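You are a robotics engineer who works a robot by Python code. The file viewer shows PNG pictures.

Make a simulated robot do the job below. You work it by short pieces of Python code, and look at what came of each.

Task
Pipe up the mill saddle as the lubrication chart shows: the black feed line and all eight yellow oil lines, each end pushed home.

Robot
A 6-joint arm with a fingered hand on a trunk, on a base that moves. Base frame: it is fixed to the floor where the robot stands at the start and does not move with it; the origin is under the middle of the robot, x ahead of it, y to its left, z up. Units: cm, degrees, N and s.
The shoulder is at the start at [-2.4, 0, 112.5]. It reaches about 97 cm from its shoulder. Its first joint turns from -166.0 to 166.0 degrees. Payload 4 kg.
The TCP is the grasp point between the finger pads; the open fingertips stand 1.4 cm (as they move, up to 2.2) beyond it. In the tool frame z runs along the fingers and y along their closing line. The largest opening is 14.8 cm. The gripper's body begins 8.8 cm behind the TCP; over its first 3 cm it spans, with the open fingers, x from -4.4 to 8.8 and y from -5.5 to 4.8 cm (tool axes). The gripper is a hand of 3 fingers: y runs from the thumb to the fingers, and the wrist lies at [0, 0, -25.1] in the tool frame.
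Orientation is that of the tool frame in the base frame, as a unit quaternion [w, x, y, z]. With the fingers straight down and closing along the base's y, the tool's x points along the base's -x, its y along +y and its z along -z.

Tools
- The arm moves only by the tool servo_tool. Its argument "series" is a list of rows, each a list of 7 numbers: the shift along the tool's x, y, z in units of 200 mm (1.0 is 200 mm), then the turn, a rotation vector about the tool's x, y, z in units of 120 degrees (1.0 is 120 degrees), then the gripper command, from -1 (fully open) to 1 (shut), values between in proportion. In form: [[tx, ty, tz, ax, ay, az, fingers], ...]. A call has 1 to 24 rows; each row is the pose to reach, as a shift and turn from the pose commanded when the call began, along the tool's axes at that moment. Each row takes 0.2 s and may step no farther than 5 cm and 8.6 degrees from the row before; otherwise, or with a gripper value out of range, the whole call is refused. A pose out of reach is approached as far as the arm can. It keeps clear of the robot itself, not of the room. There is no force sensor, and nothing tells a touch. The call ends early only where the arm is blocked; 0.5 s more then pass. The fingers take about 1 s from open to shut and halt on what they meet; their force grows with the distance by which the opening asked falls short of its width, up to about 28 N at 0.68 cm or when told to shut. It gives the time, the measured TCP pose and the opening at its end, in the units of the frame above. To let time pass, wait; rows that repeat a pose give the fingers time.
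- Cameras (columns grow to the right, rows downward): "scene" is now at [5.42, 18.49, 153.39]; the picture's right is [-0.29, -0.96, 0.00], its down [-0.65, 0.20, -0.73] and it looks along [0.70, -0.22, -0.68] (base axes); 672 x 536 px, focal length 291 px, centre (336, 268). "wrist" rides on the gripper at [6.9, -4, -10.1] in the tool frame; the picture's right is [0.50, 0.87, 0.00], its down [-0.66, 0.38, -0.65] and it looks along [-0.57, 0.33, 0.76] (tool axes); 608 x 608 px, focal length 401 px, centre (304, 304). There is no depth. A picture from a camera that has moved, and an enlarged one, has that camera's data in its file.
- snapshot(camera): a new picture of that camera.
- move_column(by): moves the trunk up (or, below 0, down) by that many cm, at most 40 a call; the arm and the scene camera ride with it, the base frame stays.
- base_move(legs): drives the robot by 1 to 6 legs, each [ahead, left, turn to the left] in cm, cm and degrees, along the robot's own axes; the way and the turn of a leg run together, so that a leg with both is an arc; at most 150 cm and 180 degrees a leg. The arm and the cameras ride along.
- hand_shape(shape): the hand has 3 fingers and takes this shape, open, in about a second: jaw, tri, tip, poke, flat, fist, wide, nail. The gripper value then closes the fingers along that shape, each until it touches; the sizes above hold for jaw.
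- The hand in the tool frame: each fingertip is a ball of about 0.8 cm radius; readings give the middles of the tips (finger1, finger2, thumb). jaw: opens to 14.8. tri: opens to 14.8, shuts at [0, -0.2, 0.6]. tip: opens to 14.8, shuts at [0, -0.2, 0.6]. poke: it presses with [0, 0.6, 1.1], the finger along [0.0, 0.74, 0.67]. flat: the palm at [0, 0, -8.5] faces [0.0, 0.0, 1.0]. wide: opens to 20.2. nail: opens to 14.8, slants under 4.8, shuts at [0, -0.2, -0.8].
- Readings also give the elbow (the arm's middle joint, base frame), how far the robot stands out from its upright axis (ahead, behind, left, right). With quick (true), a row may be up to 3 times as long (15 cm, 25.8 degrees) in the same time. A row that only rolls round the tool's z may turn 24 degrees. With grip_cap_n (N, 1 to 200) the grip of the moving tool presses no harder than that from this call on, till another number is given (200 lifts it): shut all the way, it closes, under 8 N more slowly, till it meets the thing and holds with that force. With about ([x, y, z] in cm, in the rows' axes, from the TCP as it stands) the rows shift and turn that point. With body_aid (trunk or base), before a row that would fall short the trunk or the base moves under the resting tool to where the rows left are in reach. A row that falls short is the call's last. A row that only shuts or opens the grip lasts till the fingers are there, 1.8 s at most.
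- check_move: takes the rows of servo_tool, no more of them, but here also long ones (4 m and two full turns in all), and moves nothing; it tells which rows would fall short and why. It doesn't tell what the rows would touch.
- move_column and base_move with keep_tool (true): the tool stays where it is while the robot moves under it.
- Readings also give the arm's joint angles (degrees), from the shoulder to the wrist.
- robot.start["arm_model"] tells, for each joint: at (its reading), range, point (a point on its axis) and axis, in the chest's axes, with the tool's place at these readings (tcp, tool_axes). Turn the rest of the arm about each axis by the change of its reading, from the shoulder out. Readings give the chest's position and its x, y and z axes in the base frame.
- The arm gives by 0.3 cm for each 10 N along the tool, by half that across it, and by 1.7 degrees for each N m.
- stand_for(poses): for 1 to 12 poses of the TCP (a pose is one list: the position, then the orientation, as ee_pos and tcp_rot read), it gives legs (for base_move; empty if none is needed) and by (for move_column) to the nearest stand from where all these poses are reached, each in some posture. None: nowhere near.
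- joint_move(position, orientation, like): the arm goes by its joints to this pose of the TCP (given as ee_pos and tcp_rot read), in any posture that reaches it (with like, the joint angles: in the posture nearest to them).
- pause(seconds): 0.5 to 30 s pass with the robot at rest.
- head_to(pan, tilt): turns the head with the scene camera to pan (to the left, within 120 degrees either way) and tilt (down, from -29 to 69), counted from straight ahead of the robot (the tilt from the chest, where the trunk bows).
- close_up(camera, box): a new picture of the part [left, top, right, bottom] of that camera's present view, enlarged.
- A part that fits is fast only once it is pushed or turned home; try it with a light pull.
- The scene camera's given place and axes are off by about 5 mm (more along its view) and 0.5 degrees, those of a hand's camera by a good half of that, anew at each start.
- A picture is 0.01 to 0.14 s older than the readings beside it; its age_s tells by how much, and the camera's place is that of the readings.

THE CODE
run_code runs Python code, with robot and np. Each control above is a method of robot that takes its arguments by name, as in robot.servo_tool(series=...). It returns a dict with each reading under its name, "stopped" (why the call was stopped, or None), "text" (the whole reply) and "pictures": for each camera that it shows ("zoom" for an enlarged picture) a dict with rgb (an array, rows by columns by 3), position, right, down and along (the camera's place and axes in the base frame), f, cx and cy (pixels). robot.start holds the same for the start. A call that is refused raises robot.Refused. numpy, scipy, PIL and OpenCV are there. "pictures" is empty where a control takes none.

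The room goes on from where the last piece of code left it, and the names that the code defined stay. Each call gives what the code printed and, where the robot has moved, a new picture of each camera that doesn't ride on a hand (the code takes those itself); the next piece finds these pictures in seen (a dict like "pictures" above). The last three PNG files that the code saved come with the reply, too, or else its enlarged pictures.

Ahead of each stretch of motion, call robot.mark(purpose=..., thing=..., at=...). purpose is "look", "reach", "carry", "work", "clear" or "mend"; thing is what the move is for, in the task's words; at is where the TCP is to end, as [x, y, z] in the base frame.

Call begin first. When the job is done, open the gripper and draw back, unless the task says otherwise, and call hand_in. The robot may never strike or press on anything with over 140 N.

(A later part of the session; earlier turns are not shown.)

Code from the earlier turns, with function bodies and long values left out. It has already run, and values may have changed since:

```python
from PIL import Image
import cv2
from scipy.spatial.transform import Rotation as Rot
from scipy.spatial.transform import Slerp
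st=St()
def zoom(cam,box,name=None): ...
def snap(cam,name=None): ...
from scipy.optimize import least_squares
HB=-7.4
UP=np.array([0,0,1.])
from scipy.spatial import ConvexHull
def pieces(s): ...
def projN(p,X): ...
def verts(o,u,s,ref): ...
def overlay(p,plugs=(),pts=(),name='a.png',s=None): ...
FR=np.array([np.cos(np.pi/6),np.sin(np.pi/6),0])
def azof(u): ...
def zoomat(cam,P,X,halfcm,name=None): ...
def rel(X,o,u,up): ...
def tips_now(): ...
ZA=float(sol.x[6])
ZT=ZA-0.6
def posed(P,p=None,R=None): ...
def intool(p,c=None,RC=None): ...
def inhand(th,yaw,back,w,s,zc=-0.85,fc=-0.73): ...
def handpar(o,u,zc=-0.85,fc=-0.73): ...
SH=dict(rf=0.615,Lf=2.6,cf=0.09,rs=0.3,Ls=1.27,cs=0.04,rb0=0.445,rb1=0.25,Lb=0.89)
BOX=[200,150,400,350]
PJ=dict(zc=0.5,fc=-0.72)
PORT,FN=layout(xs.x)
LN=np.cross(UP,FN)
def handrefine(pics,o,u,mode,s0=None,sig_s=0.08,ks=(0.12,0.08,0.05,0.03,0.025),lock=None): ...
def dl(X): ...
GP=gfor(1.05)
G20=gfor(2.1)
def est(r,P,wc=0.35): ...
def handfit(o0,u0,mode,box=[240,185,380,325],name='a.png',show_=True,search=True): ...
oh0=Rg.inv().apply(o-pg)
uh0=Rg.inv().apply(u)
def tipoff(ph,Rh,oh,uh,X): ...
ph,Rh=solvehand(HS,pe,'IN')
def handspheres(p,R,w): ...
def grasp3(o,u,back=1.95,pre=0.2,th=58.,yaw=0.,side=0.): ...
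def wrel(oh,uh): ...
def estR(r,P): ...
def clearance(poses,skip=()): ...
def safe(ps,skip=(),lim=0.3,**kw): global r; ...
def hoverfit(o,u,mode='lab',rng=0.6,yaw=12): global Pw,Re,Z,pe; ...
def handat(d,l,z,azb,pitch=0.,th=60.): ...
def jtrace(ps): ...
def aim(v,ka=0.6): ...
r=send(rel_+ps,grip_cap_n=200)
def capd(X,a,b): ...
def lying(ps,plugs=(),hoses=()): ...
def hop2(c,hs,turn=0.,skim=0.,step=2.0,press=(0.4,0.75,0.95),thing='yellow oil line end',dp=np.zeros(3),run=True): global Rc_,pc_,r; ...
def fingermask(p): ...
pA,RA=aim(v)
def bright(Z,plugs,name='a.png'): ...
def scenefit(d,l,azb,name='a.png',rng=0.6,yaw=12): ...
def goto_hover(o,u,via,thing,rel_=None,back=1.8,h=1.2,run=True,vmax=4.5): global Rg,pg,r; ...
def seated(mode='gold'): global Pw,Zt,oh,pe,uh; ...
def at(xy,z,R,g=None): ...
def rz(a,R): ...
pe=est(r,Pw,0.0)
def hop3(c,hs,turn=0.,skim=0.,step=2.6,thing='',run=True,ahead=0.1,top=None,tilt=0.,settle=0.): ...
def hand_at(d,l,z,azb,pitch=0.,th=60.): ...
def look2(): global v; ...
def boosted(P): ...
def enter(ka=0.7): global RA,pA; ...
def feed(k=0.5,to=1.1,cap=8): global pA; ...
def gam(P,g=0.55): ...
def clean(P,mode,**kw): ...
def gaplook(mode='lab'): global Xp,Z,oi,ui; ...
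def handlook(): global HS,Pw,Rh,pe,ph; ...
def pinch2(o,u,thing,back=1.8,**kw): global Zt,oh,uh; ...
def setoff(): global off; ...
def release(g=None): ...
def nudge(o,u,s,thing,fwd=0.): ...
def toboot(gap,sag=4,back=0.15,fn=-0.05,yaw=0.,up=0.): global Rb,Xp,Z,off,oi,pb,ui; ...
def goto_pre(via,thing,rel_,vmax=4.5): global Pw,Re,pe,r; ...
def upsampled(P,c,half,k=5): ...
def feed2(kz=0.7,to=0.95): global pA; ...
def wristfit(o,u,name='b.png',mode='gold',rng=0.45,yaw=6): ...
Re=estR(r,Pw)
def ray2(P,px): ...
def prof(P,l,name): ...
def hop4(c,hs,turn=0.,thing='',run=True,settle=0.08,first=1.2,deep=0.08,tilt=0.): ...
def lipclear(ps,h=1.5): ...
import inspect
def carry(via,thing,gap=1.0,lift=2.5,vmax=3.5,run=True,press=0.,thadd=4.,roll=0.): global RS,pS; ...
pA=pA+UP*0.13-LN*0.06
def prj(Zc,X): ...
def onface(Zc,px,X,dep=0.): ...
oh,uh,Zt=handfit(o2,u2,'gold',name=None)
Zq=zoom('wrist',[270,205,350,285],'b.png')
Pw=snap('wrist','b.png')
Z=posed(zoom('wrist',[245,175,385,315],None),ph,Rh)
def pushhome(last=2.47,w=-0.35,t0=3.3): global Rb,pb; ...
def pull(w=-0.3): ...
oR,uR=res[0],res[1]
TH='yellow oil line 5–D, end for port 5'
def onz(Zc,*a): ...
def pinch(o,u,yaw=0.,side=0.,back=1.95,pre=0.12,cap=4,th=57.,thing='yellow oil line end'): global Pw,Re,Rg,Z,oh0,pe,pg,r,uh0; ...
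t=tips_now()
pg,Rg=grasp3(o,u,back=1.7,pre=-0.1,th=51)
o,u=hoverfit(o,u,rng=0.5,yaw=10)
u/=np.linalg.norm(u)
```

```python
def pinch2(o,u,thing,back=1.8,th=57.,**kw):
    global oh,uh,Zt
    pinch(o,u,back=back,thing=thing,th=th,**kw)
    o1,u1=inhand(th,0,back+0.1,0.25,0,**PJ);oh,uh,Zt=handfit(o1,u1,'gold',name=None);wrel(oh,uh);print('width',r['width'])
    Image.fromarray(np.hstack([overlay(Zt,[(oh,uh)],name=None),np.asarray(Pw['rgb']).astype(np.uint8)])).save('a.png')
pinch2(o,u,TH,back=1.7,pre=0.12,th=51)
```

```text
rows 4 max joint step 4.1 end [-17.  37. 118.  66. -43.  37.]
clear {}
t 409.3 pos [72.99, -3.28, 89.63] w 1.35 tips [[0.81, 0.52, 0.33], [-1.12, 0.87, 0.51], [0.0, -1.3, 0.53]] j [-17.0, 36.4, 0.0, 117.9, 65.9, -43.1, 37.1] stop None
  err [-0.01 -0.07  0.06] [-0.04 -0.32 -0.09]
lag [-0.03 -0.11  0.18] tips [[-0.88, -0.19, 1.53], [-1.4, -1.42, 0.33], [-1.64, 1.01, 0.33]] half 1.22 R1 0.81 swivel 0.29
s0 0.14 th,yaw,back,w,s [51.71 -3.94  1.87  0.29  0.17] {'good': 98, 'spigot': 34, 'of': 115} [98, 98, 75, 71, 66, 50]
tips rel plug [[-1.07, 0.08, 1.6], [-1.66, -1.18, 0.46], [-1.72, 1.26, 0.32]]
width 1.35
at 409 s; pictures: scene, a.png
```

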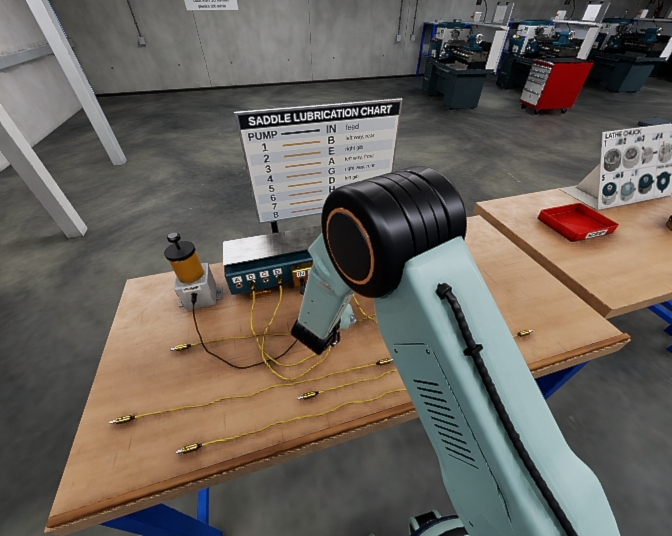

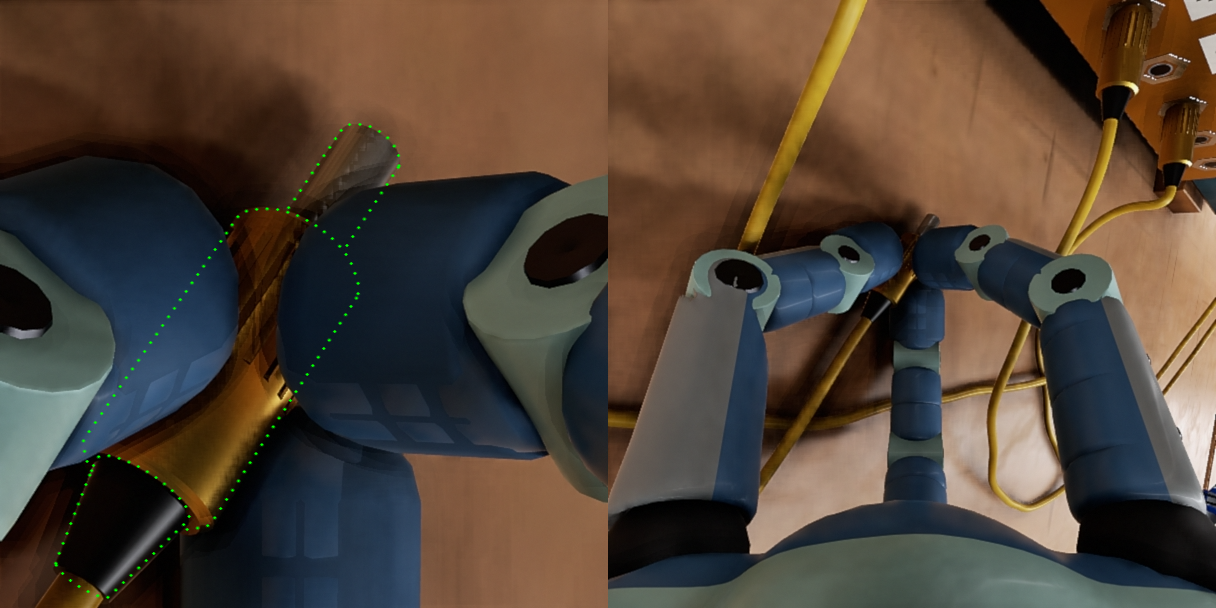

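```python
print(azof(Re.apply(uh))-HB)
ps=hop4(oR-uR*1.3,1.2,turn=-46,thing=TH,run=False,tilt=-5,settle=0)
print([round(float(np.degrees((a[1].inv()*b[1]).magnitude())),1) for a,b in zip(ps[:-1],ps[1:])])
hop4(oR-uR*1.3,1.2,turn=-46,thing=TH,tilt=-5,settle=0)
```

```text
-29.207759716754936
[[0.0, 1.29], [1.2, 2.09], [3.83, 2.6], [6.6, 2.6], [9.37, 2.6], [12.13, 2.6], [14.9, 2.6], [17.67, 2.6], [19.05, 2.6], [19.05, 2.05], [19.05, 1.6], [19.05, 1.27]]
rows 12 max joint step 7.1 end [-26.  37. 124. 111. -63.  48.]
[2.9, 6.4, 6.7, 6.7, 6.7, 6.7, 6.7, 3.4, 0.0, 0.0, 0.0]
[[0.0, 1.29], [1.2, 2.09], [3.83, 2.6], [6.6, 2.6], [9.37, 2.6], [12.13, 2.6], [14.9, 2.6], [17.67, 2.6], [19.05, 2.6], [19.05, 2.05], [19.05, 1.6], [19.05, 1.27]]
rows 12 max joint step 7.1 end [-26.  37. 124. 111. -63.  48.]
clear {}
t 412.2 pos [54.35, -5.67, 90.27] w 1.11 tips [[0.82, 0.51, 0.38], [-0.89, 0.93, 0.51], [-0.04, -1.42, 0.59]] j [-26.3, 36.4, 0.0, 124.4, 111.3, -63.2, 48.2] stop None
  err [0.11 0.04 0.07] [-0.09 -0.13 -0.1 ]
lag [0.06 0.03 0.16]
s0 0.06 th,yaw,back,w,s [56.37 -3.53  1.9  -0.06  0.07] {'good': 99, 'spigot': 36, 'of': 108} [99, 98, 76, 67, 62, 33]
tips rel plug [[-1.03, 0.08, 1.32], [-1.76, -1.1, 0.17], [-1.76, 1.31, -0.15]]
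width 1.11
at 414 s; pictures: scene, a.png
```

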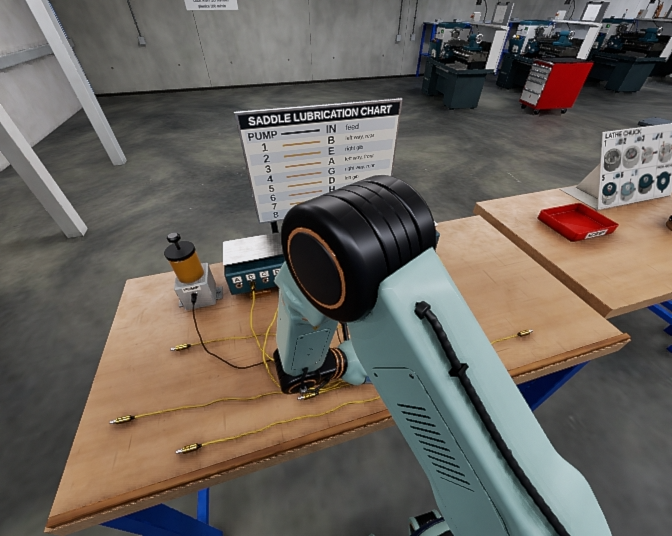

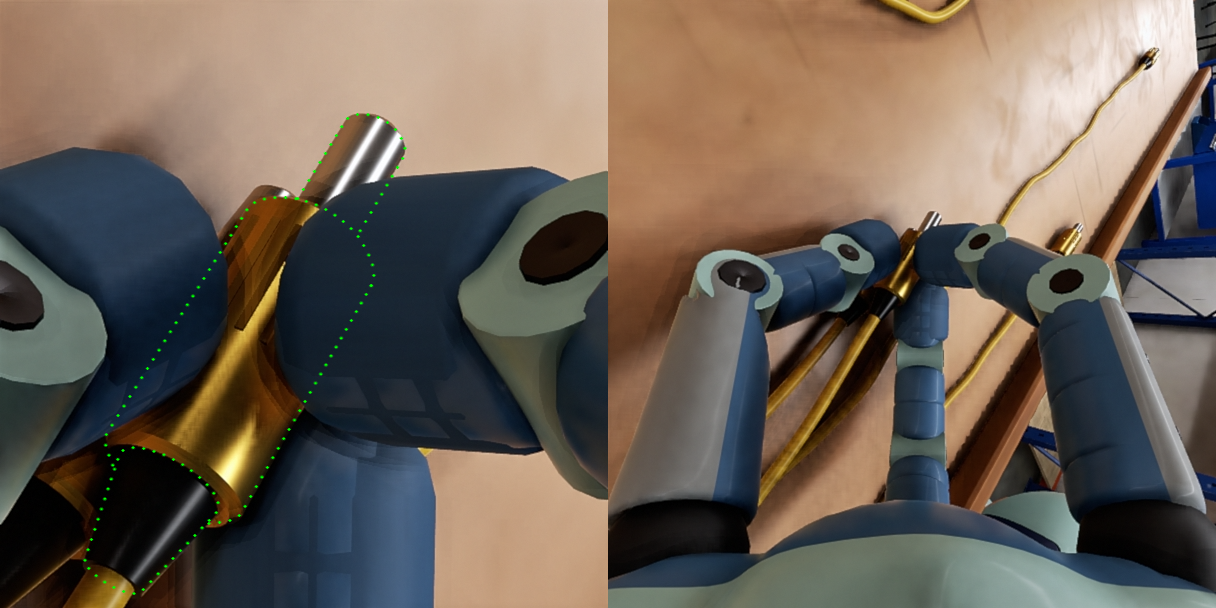

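```python
safe([(st.p-UP*0.17,st.R,GP),(st.p-UP*0.32,st.R,GP)],grip_cap_n=4);seated();print(r['width'],((pe+st.R.apply(tips_now()))[:,2]-ZT).round(2),(pe+Re.apply(oh-uh*1.7))[2]-ZT)
```

```text
rows 2 max joint step 0.5 end [-26.  37. 124. 111. -63.  49.]
clear {}
t 414.8 pos [54.22, -5.69, 90.03] w 1.29 tips [[1.26, 0.79, 0.54], [-1.12, 0.55, 0.5], [-0.09, -1.25, 0.52]] j [-26.3, 36.8, 0.0, 124.3, 111.1, -63.2, 48.6] stop None
  err [-0.02  0.02  0.15] [-0.21 -0.26  0.08]
lag [-0.02 -0.02  0.29]
s0 -0.05 th,yaw,back,w,s [64.72 -2.12  2.08 -0.67 -0.06] {'good': 68, 'spigot': 30, 'of': 86} [68, 62, 57, 56, 44, 32]
tips rel plug [[-0.99, -0.09, 1.32], [-2.02, -1.12, -0.53], [-2.01, 1.08, -0.59]]
1.29 [3.04 1.34 1.34] 1.8132386971114158
at 415 s; pictures: scene, a.png
```

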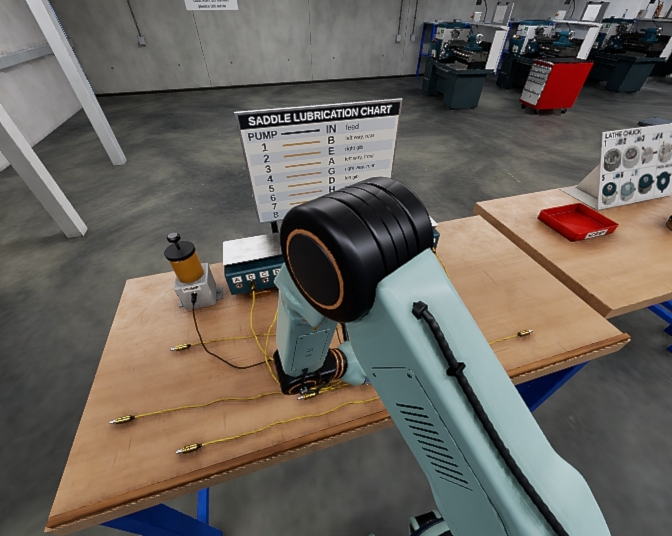

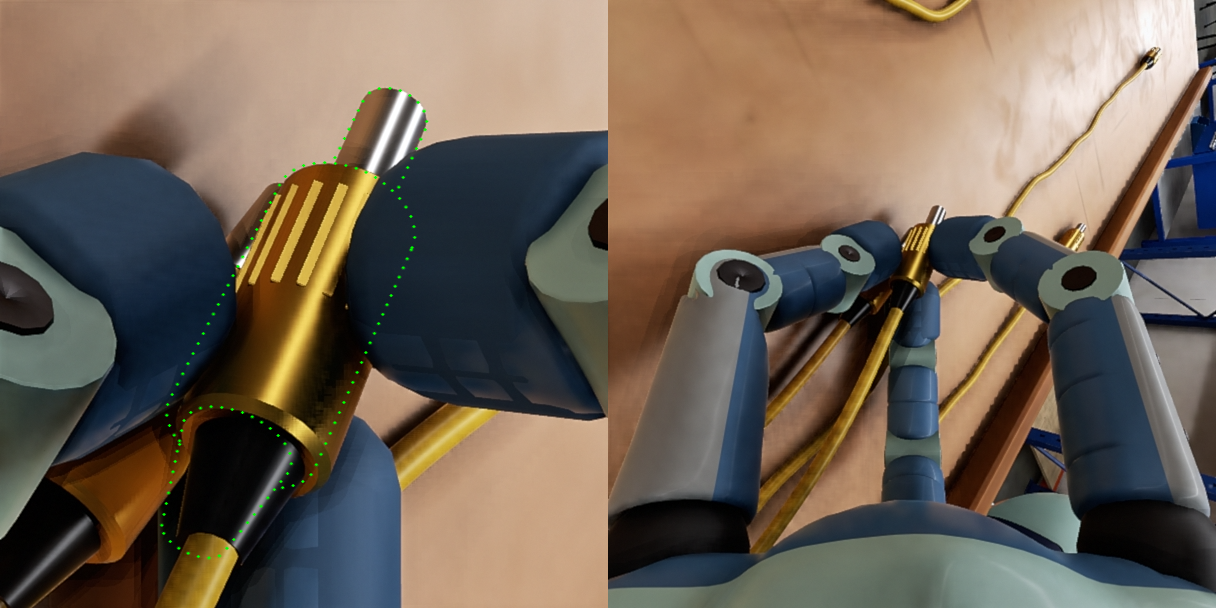

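```python
TGT='5'
via=[handat(63,0.5,96.5,-42)]
ps=carry(via,TH,run=False,roll=-12,thadd=3)
carry(via,TH,roll=-12,thadd=3)
```

```text
[[-26.0, 37.0, 124.0, 111.0, -63.0, 49.0], [-26.0, 30.0, 129.0, 100.0, -62.0, 45.0], [-21.0, 25.0, 136.0, 75.0, -58.0, 45.0], [-12.0, 27.0, 137.0, 45.0, -59.0, 48.0], [-0.0, 33.0, 133.0, 14.0, -62.0, 48.0], [3.0, 38.0, 124.0, 5.0, -58.0, 47.0]] 10.5
rows 15 max joint step 10.5 end [  3.  38. 124.   5. -58.  47.]
True
clear {'plug6': (1.09, 14, 12), 'plug4': (1.47, 14, 25), 'manifold': (2.73, 14, 0)}
[[-26.0, 37.0, 124.0, 111.0, -63.0, 49.0], [-26.0, 30.0, 129.0, 100.0, -62.0, 45.0], [-21.0, 25.0, 136.0, 75.0, -58.0, 45.0], [-12.0, 27.0, 137.0, 45.0, -59.0, 48.0], [-0.0, 33.0, 133.0, 14.0, -62.0, 48.0], [3.0, 38.0, 124.0, 5.0, -58.0, 47.0]] 10.5
rows 15 max joint step 10.5 end [  3.  38. 124.   5. -58.  47.]
clear {'plug6': (1.09, 14, 12), 'plug4': (1.47, 14, 25), 'manifold': (2.73, 14, 0)}
t 418.3 pos [77.13, -10.99, 94.15] w 1.28 tips [[1.1, 0.63, 0.52], [-0.94, 0.54, 0.48], [-0.09, -1.25, 0.52]] j [2.9, 37.4, 0.0, 124.2, 4.9, -58.0, 46.6] stop None
  err [-0.08 -0.13  0.14] [ 0.12 -0.14 -0.02]
[('5', np.float64(1.01)), ('7', np.float64(1.02)), ('8', np.float64(1.03)), ('F', np.float64(0.98))]
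dp [-0.01  0.04  0.02] dr [ 0.05 -0.02 -0.13] res [0.1, -0.1, -0.0, 0.0, -0.1, 0.0, 0.3, 0.4]
s0 -0.06 th,yaw,back,w,s [75.43 -1.02  2.05 -0.75 -0.08] {'good': 71, 'spigot': 18, 'of': 93} [71, 65, 61, 53, 47, 29]
tip: depth -0.97 left -0.17 up -0.23 yaw -2.8 pitch -7.3
lag [-0.01 -0.04  0.11] width 1.28
at 418 s; pictures: scene, a.png
```

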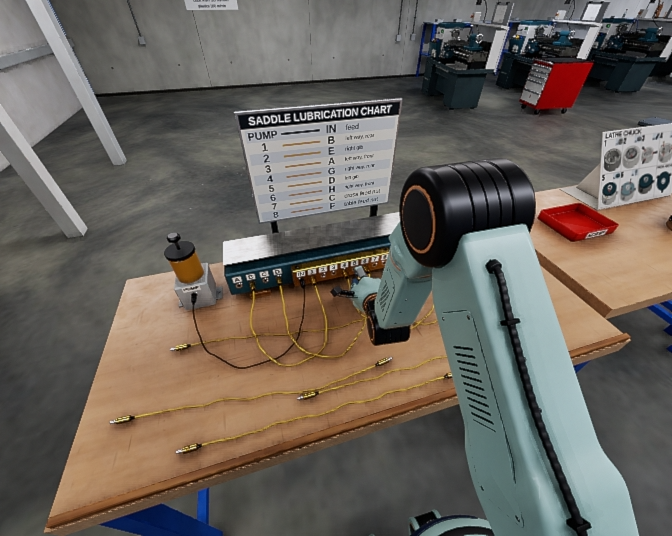

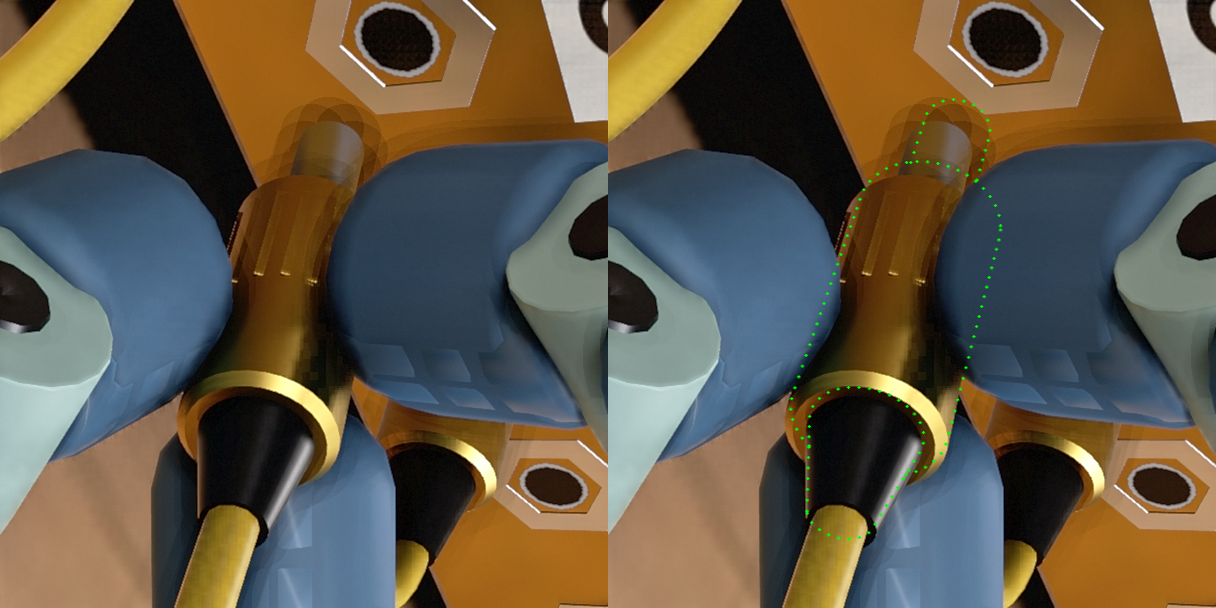

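```python
Zm=intool(zoom('wrist',[255,200,365,310],None))
im=np.clip((np.asarray(Zm['rgb'])/255.)**0.7*255,0,255).astype(np.uint8)
big=cv2.resize(im,None,fx=2,fy=2,interpolation=cv2.INTER_CUBIC)
Image.fromarray(big).save('a.png');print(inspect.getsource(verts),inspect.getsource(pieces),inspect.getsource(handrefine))
```

```text
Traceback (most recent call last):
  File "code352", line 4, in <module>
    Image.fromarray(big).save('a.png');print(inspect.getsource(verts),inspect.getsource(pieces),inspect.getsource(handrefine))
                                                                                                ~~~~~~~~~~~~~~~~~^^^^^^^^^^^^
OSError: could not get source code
at 418 s; pictures: a.png
```

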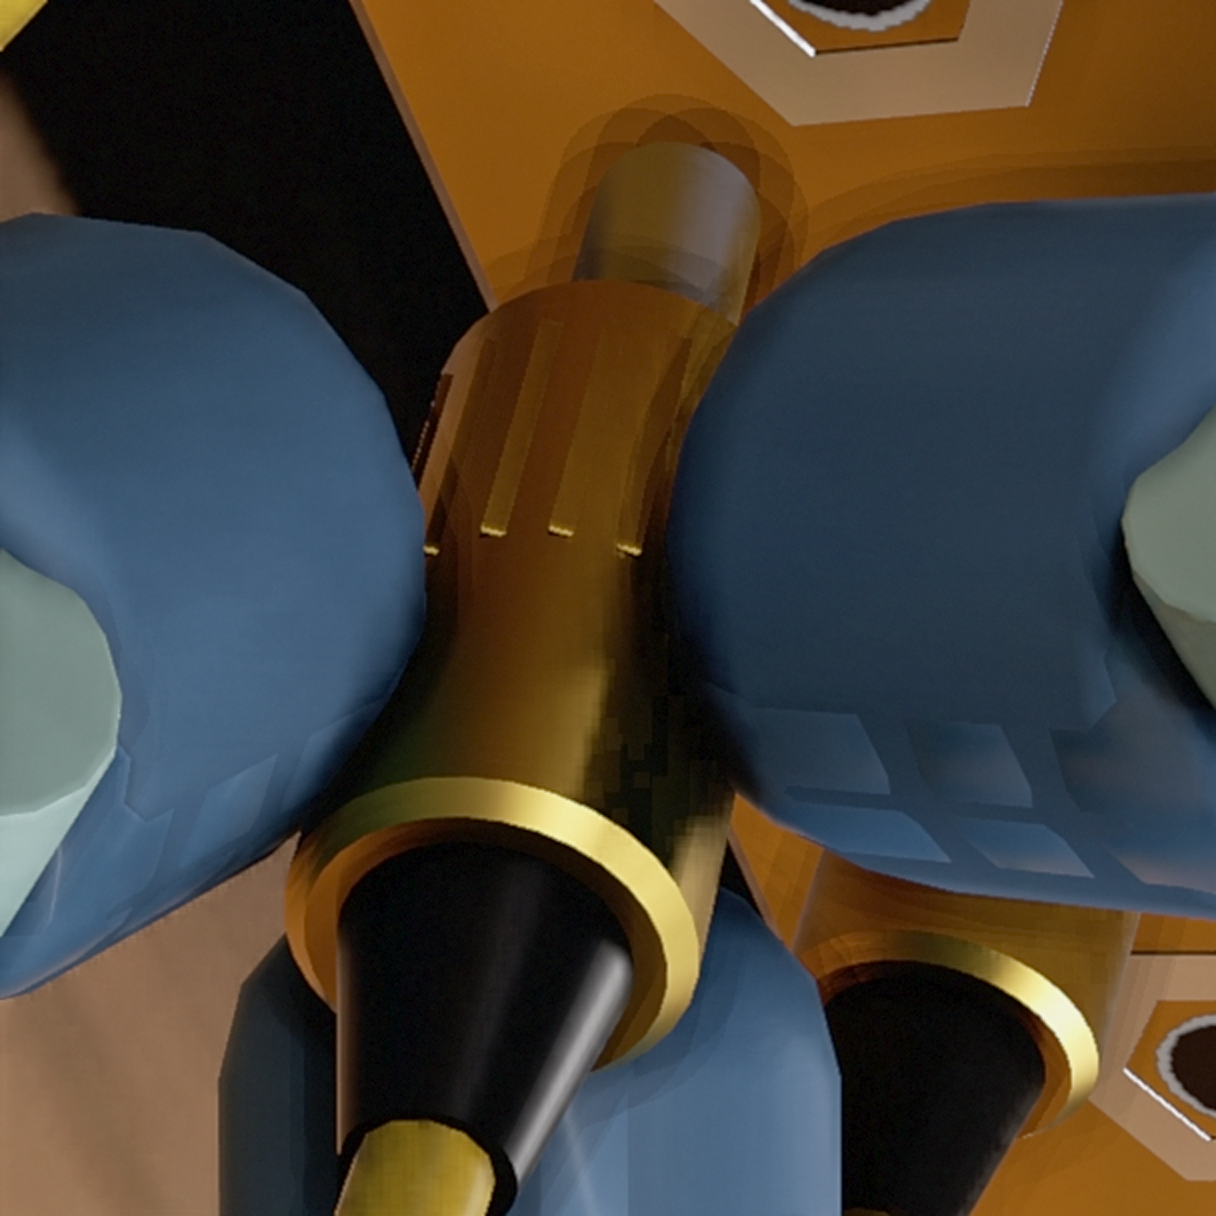

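```python
def markfit(Zc,marks,o0,u0,sc=2.,tipw=0.15):
    t=tips_now();ref=np.array([1,-1,0.]);hp=np.array(handpar(o0,u0,**PJ))
    def res(x):
        o_,u_=inhand(*x,**PJ);V=verts(o_,u_,SH,ref);R=[]
        for k,pts in marks.items():
            uv=projN(Zc,V[k]);E=ConvexHull(uv).equations;P_=(np.array(pts,float)+0.5)/sc-0.5
            R+=list((P_@E[:,:2].T+E[:,2]).max(1)/1.5)
        R+=list((np.linalg.norm(np.cross(t-o_,u_),axis=1)-1.24)/tipw)
        return np.array(R)
    s=least_squares(res,hp,loss='soft_l1',x_scale=[10,10,.3,.3,.3],diff_step=None);print(s.x.round(2),res(s.x).round(1).tolist());return inhand(*s.x,**PJ)
print([ (v[:,0].size, ((v-oh)@uh).min().round(2),((v-oh)@uh).max().round(2)) for v in verts(oh,uh,SH,np.array([1,-1,0.]))])
marks={0:[(577,275),(598,185),(625,153),(665,141),(715,153),(748,185),(760,220),(742,310)],
1:[(445,370),(470,330),(520,296),(580,281),(640,285),(700,305),(292,865),(286,910),(300,970),(330,1010),(733,800),(715,895),(697,990),(670,1035),(610,1066)],
2:[(337,940),(338,1050),(339,1150),(630,990),(580,1085),(520,1185),(450,843),(530,857),(600,905),(370,872)]}
o2,u2=markfit(Zm,marks,oh,uh);wrel(o2,u2);v=tipoff(ph,Rh,o2,u2,PORT[TGT]);bright(Zm,[(o2,u2)])
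```

```text
[(144, np.float64(-0.02), np.float64(1.27)), (192, np.float64(-2.6), np.float64(0.0)), (96, np.float64(-3.49), np.float64(-2.6))]
[78.95  0.5   1.72 -0.82 -0.18] [-2.1, -0.5, -0.4, -0.3, -0.6, -1.2, -0.6, -0.0, 0.2, 0.8, 1.0, 1.2, 0.9, 0.8, -0.2, -0.6, 0.5, 0.5, 0.0, 0.7, 1.6, 1.2, -1.5, -0.8, -0.4, 0.0, -1.0, -0.7, -1.1, 0.1, -0.5, -1.5, -0.7, -0.3, 0.7, -0.3]
tips rel plug [[-1.19, -0.24, 1.17], [-1.66, -1.15, -0.68], [-1.69, 0.93, -0.75]]
tip: depth -1.27 left -0.16 up -0.32 yaw -5.0 pitch -10.4
at 418 s; pictures: scene, a.png
```

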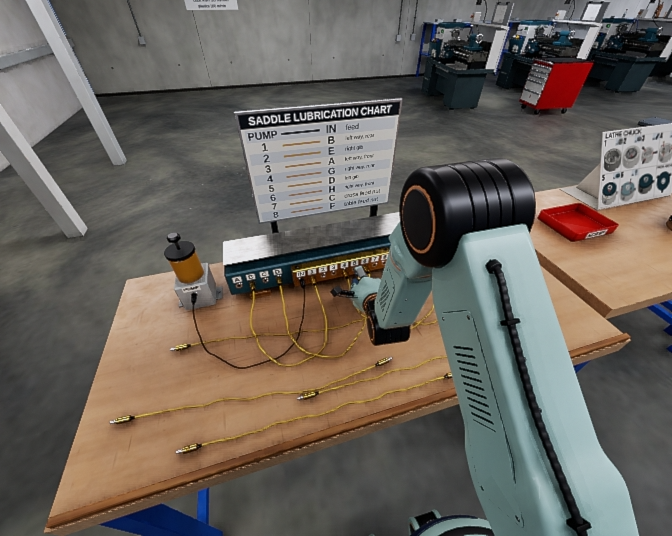

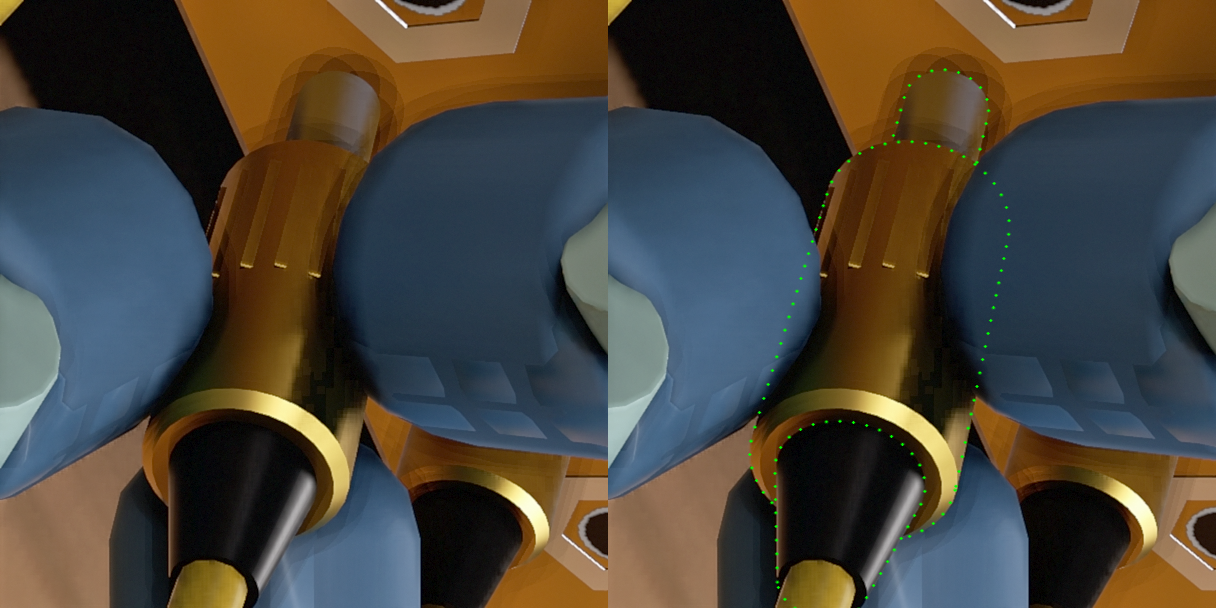

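```python
oh,uh=o2.copy(),u2.copy()
def mouth(ka=0.8,to=-0.05):
    global pA,RA
    pA,RA=aim(v,ka);ang=np.degrees((st.R.inv()*RA).magnitude())
    robot.mark(purpose='work',thing='yellow oil line end into port '+TGT,at=(pA+FN*1.0).tolist())
    rows=[(pA-FN*0.5,RA,GP),(pA+FN*to,RA,GP)]
    if ang>8: rows=[((st.p+pA-FN*0.5)/2,Slerp([0,1],Rot.concatenate([st.R,RA]))(0.5),GP)]+rows
    safe(rows,lim=-0.3);peek()
def peek():
    global Zq,v,Zm
    handlook();v=tipoff(ph,Rh,oh,uh,PORT[TGT])
    Z0=zoom('wrist',[255,200,365,310],None);Zq=posed(Z0,ph,Rh);Zm=intool(Z0)
    im=np.clip((np.asarray(Z0['rgb'])/255.)**0.7*255,0,255).astype(np.uint8);im2=im.copy();a=np.linspace(0,2*np.pi,40)
    for x,y in prj(Zq,PORT[TGT]+0.36*(np.outer(np.cos(a),LN)+np.outer(np.sin(a),UP))): cv2.circle(im2,(int(x),int(y)),1,(255,0,0),-1)
    q=dict(Zm);q['rgb']=im2;im2=overlay(q,[(oh,uh)],name=None);print('bore px',prj(Zq,PORT[TGT]).round(0),'tip px',prj(Zm,oh+uh*SH['Ls']).round(0))
    Image.fromarray(np.hstack([im,np.asarray(im2)])).save('a.png')
mouth(0.8)
```

```text
rows 3 max joint step 6.2 end [  5.  43. 122.  -2. -70.  49.]
clear {'manifold': (1.72, 2, 0), 'plug6': (0.33, 2, 14), 'plug4': (1.07, 2, 26)}
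t 419.4 pos [78.23, -11.06, 93.9] w 1.29 tips [[1.13, 0.68, 0.47], [-1.07, 0.37, 0.51], [-0.02, -1.39, 0.51]] j [5.4, 43.0, 0.0, 122.4, -2.3, -69.8, 48.9] stop None
  err [-0.12  0.02  0.05] [ 0.02  0.21 -0.23]
dp [-0.06  0.09 -0.1 ] dr [ 0.14 -0.   -0.05] res [0.0, -0.1, 0.0, 0.2, -0.1, -0.1, 0.2, 0.3]
['3', '7', '8', 'F'] lag [-0.24 -0.05  0.  ] width 1.29
tip: depth -0.28 left -0.00 up -0.11 yaw -1.0 pitch -2.2
bore px [[361.  78.]] tip px [[339. 103.]]
at 419 s; pictures: scene, a.png
```

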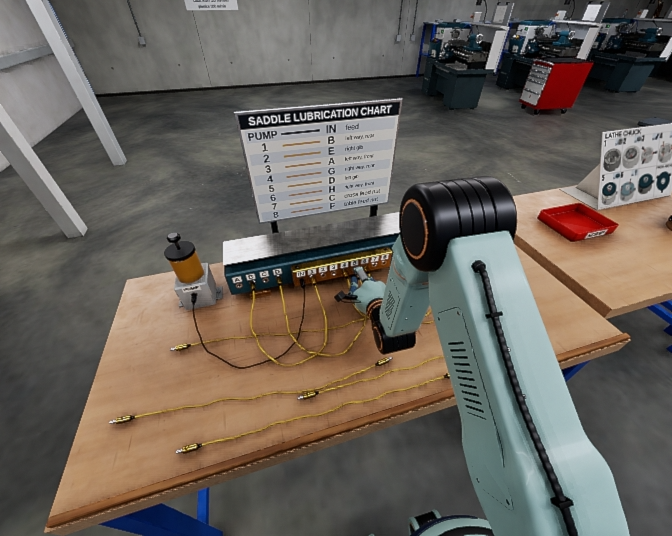

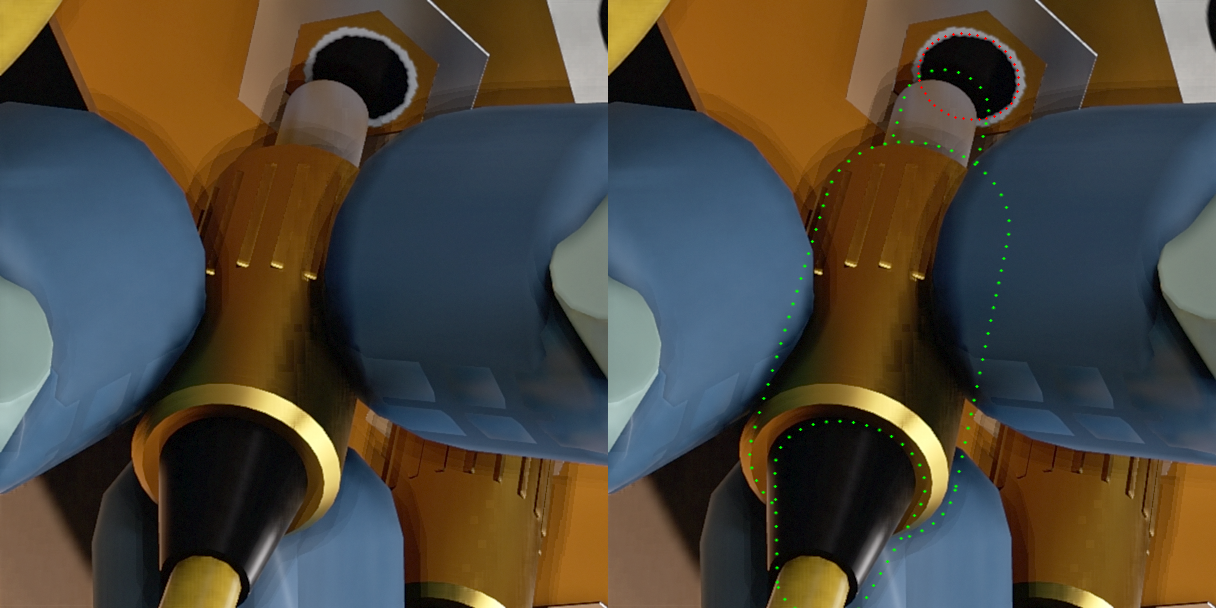

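```python
marks={0:[(276,143),(288,100),(300,85),(323,79),(348,86),(365,104),(368,122),(360,163)],
1:[(215,185),(235,160),(265,147),(295,144),(325,150),(350,162),(135,428),(131,452),(138,482),(158,503),(354,400),(346,450),(338,490),(322,517),(297,532)],
2:[(160,465),(160,520),(160,570),(306,492),(275,545),(247,592),(215,417),(255,424),(290,448),(175,432)]}
o2,u2=markfit(Zm,marks,oh,uh,sc=1.);wrel(o2,u2);v=tipoff(ph,Rh,o2,u2,PORT[TGT]);bright(Zm,[(o2,u2)])
tp=prj(Zm,o2+u2*SH['Ls'])[0];print(tp,[onface(Zq,tp,PORT[TGT],d).round(2) for d in(-0.45,-0.3,-0.15,0)])
Pw=snap('wrist','b.png')
```

```text
[79.87  1.57  1.72 -0.75 -0.2 ] [-0.8, -0.3, -0.1, -0.7, -0.9, -0.8, -0.7, 0.3, -0.4, 0.9, 0.8, 1.1, 0.9, 0.9, 0.6, 0.6, 1.4, -1.0, -1.1, 0.6, 1.1, 1.0, -0.2, -1.9, -1.1, -0.3, -0.1, -1.1, -1.0, -0.1, -0.7, -1.5, -0.8, 0.2, 1.0, 0.2]
tips rel plug [[-1.32, -0.25, 1.25], [-1.72, -1.13, -0.8], [-1.75, 1.03, -0.75]]
tip: depth -0.27 left -0.06 up -0.21 yaw -2.2 pitch -2.9
[328.02 112.02] [array([-0.45,  0.05, -0.14]), array([-0.3 , -0.04, -0.2 ]), array([-0.15, -0.14, -0.26]), array([ 0.  , -0.24, -0.32])]
at 419 s; pictures: scene, a.png, b.png
```

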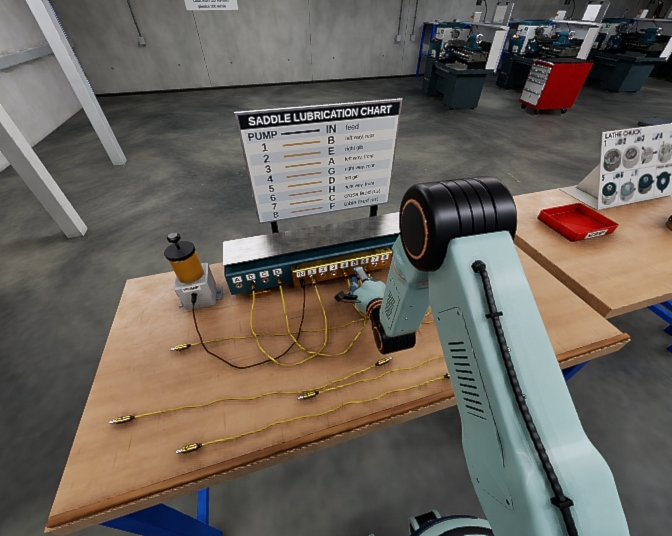

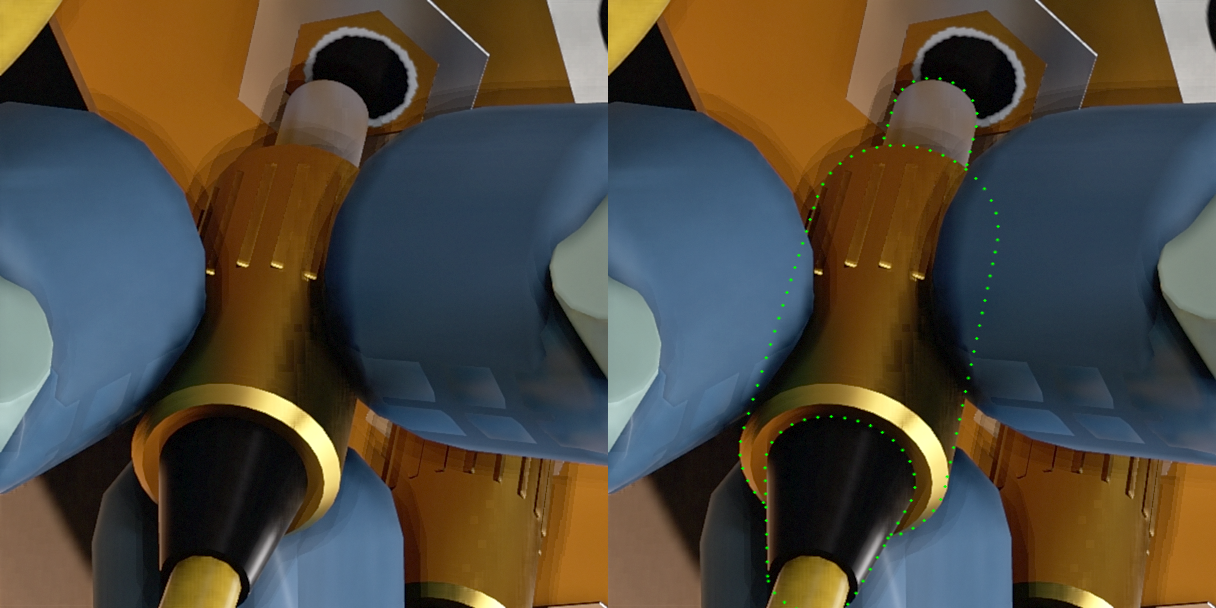

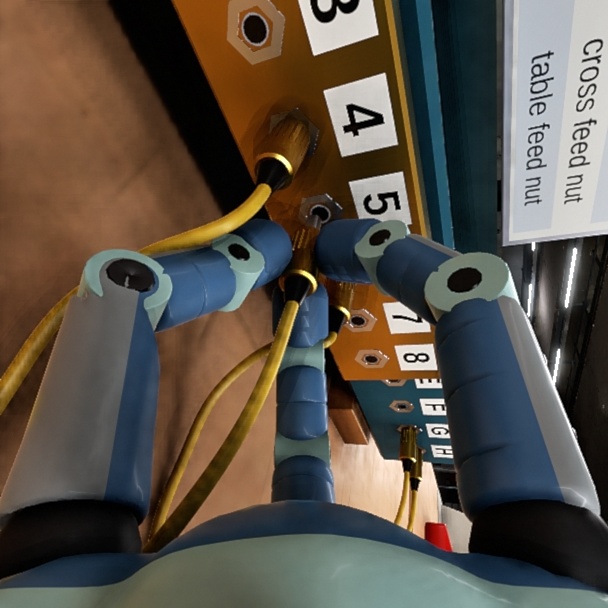

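```python
oh,uh=o2.copy(),u2.copy()
p0=st.p+UP*0.2+LN*0.05
safe([(p0+FN*0.1,RA,GP),(p0+FN*0.35,RA,GP),(p0+FN*0.6,RA,GP)],lim=-0.5);peek()
```

```text
rows 3 max joint step 0.6 end [  5.  43. 121.  -2. -69.  49.]
clear {'manifold': (1.12, 2, 0), 'plug6': (0.0, 2, 14), 'plug4': (0.71, 2, 26)}
t 420.3 pos [78.61, -11.02, 94.04] w 1.21 tips [[0.96, 0.7, 0.49], [-1.17, 0.31, 0.47], [0.01, -1.36, 0.5]] j [5.2, 42.9, 0.0, 121.7, -2.0, -68.8, 48.9] stop None
  err [-0.34  0.08 -0.01] [ 0.12  0.09 -0.55]
dp [-0.11  0.05 -0.06] dr [ 0.19 -0.02 -0.15] res [0.1, -0.1, -0.0, 0.2, -0.1, -0.1, 0.1, 0.4]
['3', '7', '8', 'F'] lag [-0.49 -0.03 -0.05] width 1.21
tip: depth 0.07 left 0.00 up -0.06 yaw -2.3 pitch -2.9
bore px [[335. 117.]] tip px [[328. 112.]]
at 420 s; pictures: scene, a.png
```

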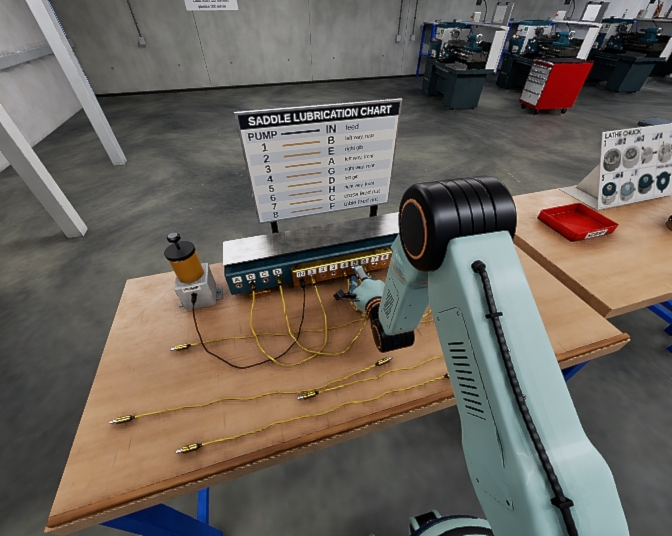

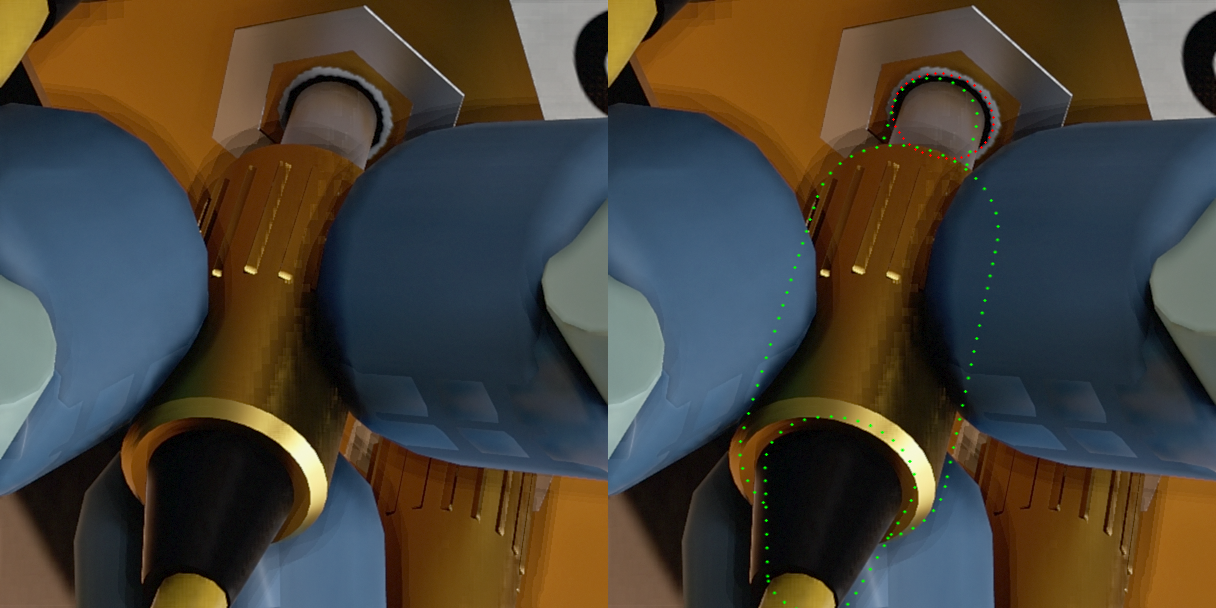

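```python
def rollrows(p0,R0,ang,X,n,g):
    return [(X+Q.apply(p0-X),Q*R0,g) for Q in [Rot.from_rotvec(FN*ang*k/n,degrees=True) for k in range(1,n+1)]]
p0=st.p-FN*0.42
rows=[(p0,RA,GP)]+rollrows(p0,RA,-28,PORT[TGT],4,GP)
pe_,Re_,_=rows[-1]
for ang in(0,-14,-28,-38):
    q=rollrows(p0,RA,ang,PORT[TGT],1,GP)[0];X,rad=handspheres(q[0]+FN*0.6,q[1],1.3);A=rel(X,PORT[TGT],FN,UP);print(ang,A[[1,2,3,13,14,15,17,19,26,27,29,31,-1]].round(1).tolist());clearance([(q[0]+FN*0.6,q[1],GP)])
robot.mark(purpose='work',thing='yellow oil line end into port 5',at=(pe_+FN*0.7).tolist())
safe(rows,lim=-0.5);RA=st.R;peek()
```

```text
0 [[-2.2, 0.3, 2.0], [-2.6, 0.5, 2.6], [-3.1, 0.6, 3.1], [-2.8, -1.8, -0.3], [-3.4, -2.2, -0.3], [-4.1, -2.6, -0.3], [-5.0, -3.1, -0.3], [-6.9, -4.1, -0.2], [-3.4, 1.7, -1.1], [-4.1, 2.1, -1.3], [-5.0, 2.6, -1.5], [-6.9, 3.5, -1.8], [-12.6, 8.6, 5.3]]
clear {'manifold': (0.94, 0, 0), 'plug6': (-0.1, 0, 15), 'plug4': (0.67, 0, 27)}
-14 [[-2.2, 0.8, 1.9], [-2.6, 1.1, 2.4], [-3.1, 1.3, 2.9], [-2.8, -1.8, 0.1], [-3.4, -2.2, 0.2], [-4.1, -2.6, 0.3], [-5.0, -3.1, 0.5], [-6.9, -4.1, 0.8], [-3.4, 1.4, -1.5], [-4.1, 1.7, -1.8], [-5.0, 2.1, -2.1], [-6.9, 3.0, -2.7], [-12.6, 9.6, 3.0]]
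clear {'manifold': (0.94, 0, 0), 'plug6': (-0.09, 0, 15), 'plug4': (1.14, 0, 26)}
-28 [[-2.2, 1.2, 1.6], [-2.6, 1.6, 2.0], [-3.1, 2.0, 2.5], [-2.8, -1.7, 0.6], [-3.4, -2.1, 0.7], [-4.1, -2.4, 0.9], [-5.0, -2.9, 1.2], [-6.9, -3.8, 1.7], [-3.4, 1.0, -1.8], [-4.1, 1.2, -2.1], [-5.0, 1.6, -2.5], [-6.9, 2.3, -3.3], [-12.6, 10.1, 0.6]]
clear {'manifold': (0.94, 0, 0), 'plug6': (0.22, 0, 14), 'plug4': (1.08, 0, 1)}
-38 [[-2.2, 1.5, 1.4], [-2.6, 1.9, 1.7], [-3.1, 2.4, 2.1], [-2.8, -1.6, 0.8], [-3.4, -1.9, 1.1], [-4.1, -2.2, 1.3], [-5.0, -2.6, 1.7], [-6.9, -3.4, 2.4], [-3.4, 0.7, -2.0], [-4.1, 0.8, -2.3], [-5.0, 1.1, -2.8], [-6.9, 1.7, -3.6], [-12.6, 10.0, -1.1]]
clear {'manifold': (0.94, 0, 0), 'plug6': (0.53, 0, 14), 'plug4': (0.65, 0, 2)}
rows 5 max joint step 7.7 end [  1.  45. 121.   8. -73.  19.]
clear {'manifold': (1.54, 0, 0), 'plug6': (0.16, 1, 14), 'plug4': (0.85, 0, 26)}
t 421.7 pos [78.45, -10.89, 93.75] w 1.09 tips [[0.84, 0.71, 0.45], [-1.22, 0.04, 0.5], [0.0, -1.39, 0.63]] j [1.6, 44.9, 0.0, 121.5, 7.6, -73.5, 19.0] stop None
  err [-0.1   0.05 -0.28] [ 0.2   0.26 -0.01]
dp [0.01 0.02 0.03] dr [ 0.01 -0.01  0.  ] res [0.0, -0.0]
['3'] lag [-0.13  0.02 -0.19] width 1.09
tip: depth 0.02 left 0.05 up -0.22 yaw -3.2 pitch -1.5
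bore px [[357. 127.]] tip px [[328. 112.]]
at 422 s; pictures: scene, a.png
```

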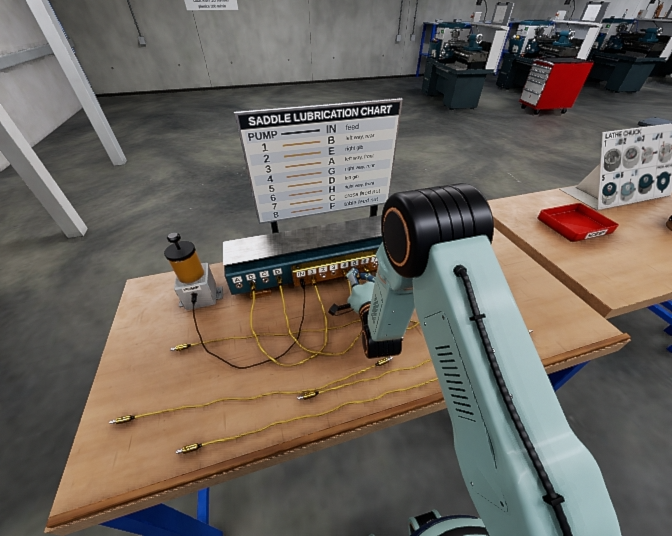

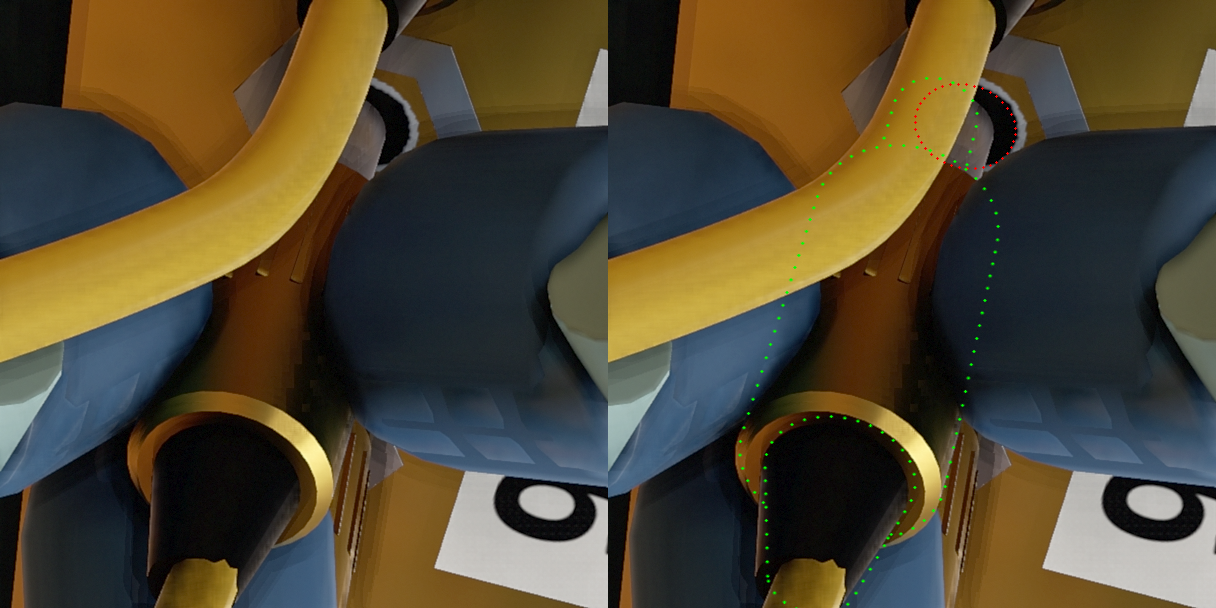

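```python
Z0=zoom('wrist',[200,180,440,420],None);im=np.clip((np.asarray(Z0['rgb'])/255.)**0.65*255,0,255).astype(np.uint8)
Pw=snap('wrist');Image.fromarray(np.hstack([im,np.asarray(Pw['rgb']).astype(np.uint8)])).save('a.png')
Ps=snap('scene');Zs=zoomat('scene',Ps,PORT['5']-FN*4,9,'b.png')
print(rel(ph+Rh.apply(tips_now()),PORT['5'],FN,UP).round(2).tolist())
```

```text
[[-2.54, 0.65, 0.89], [-3.02, -1.13, -0.41], [-2.91, 0.4, -1.31]]
at 422 s; pictures: scene, a.png, b.png
```

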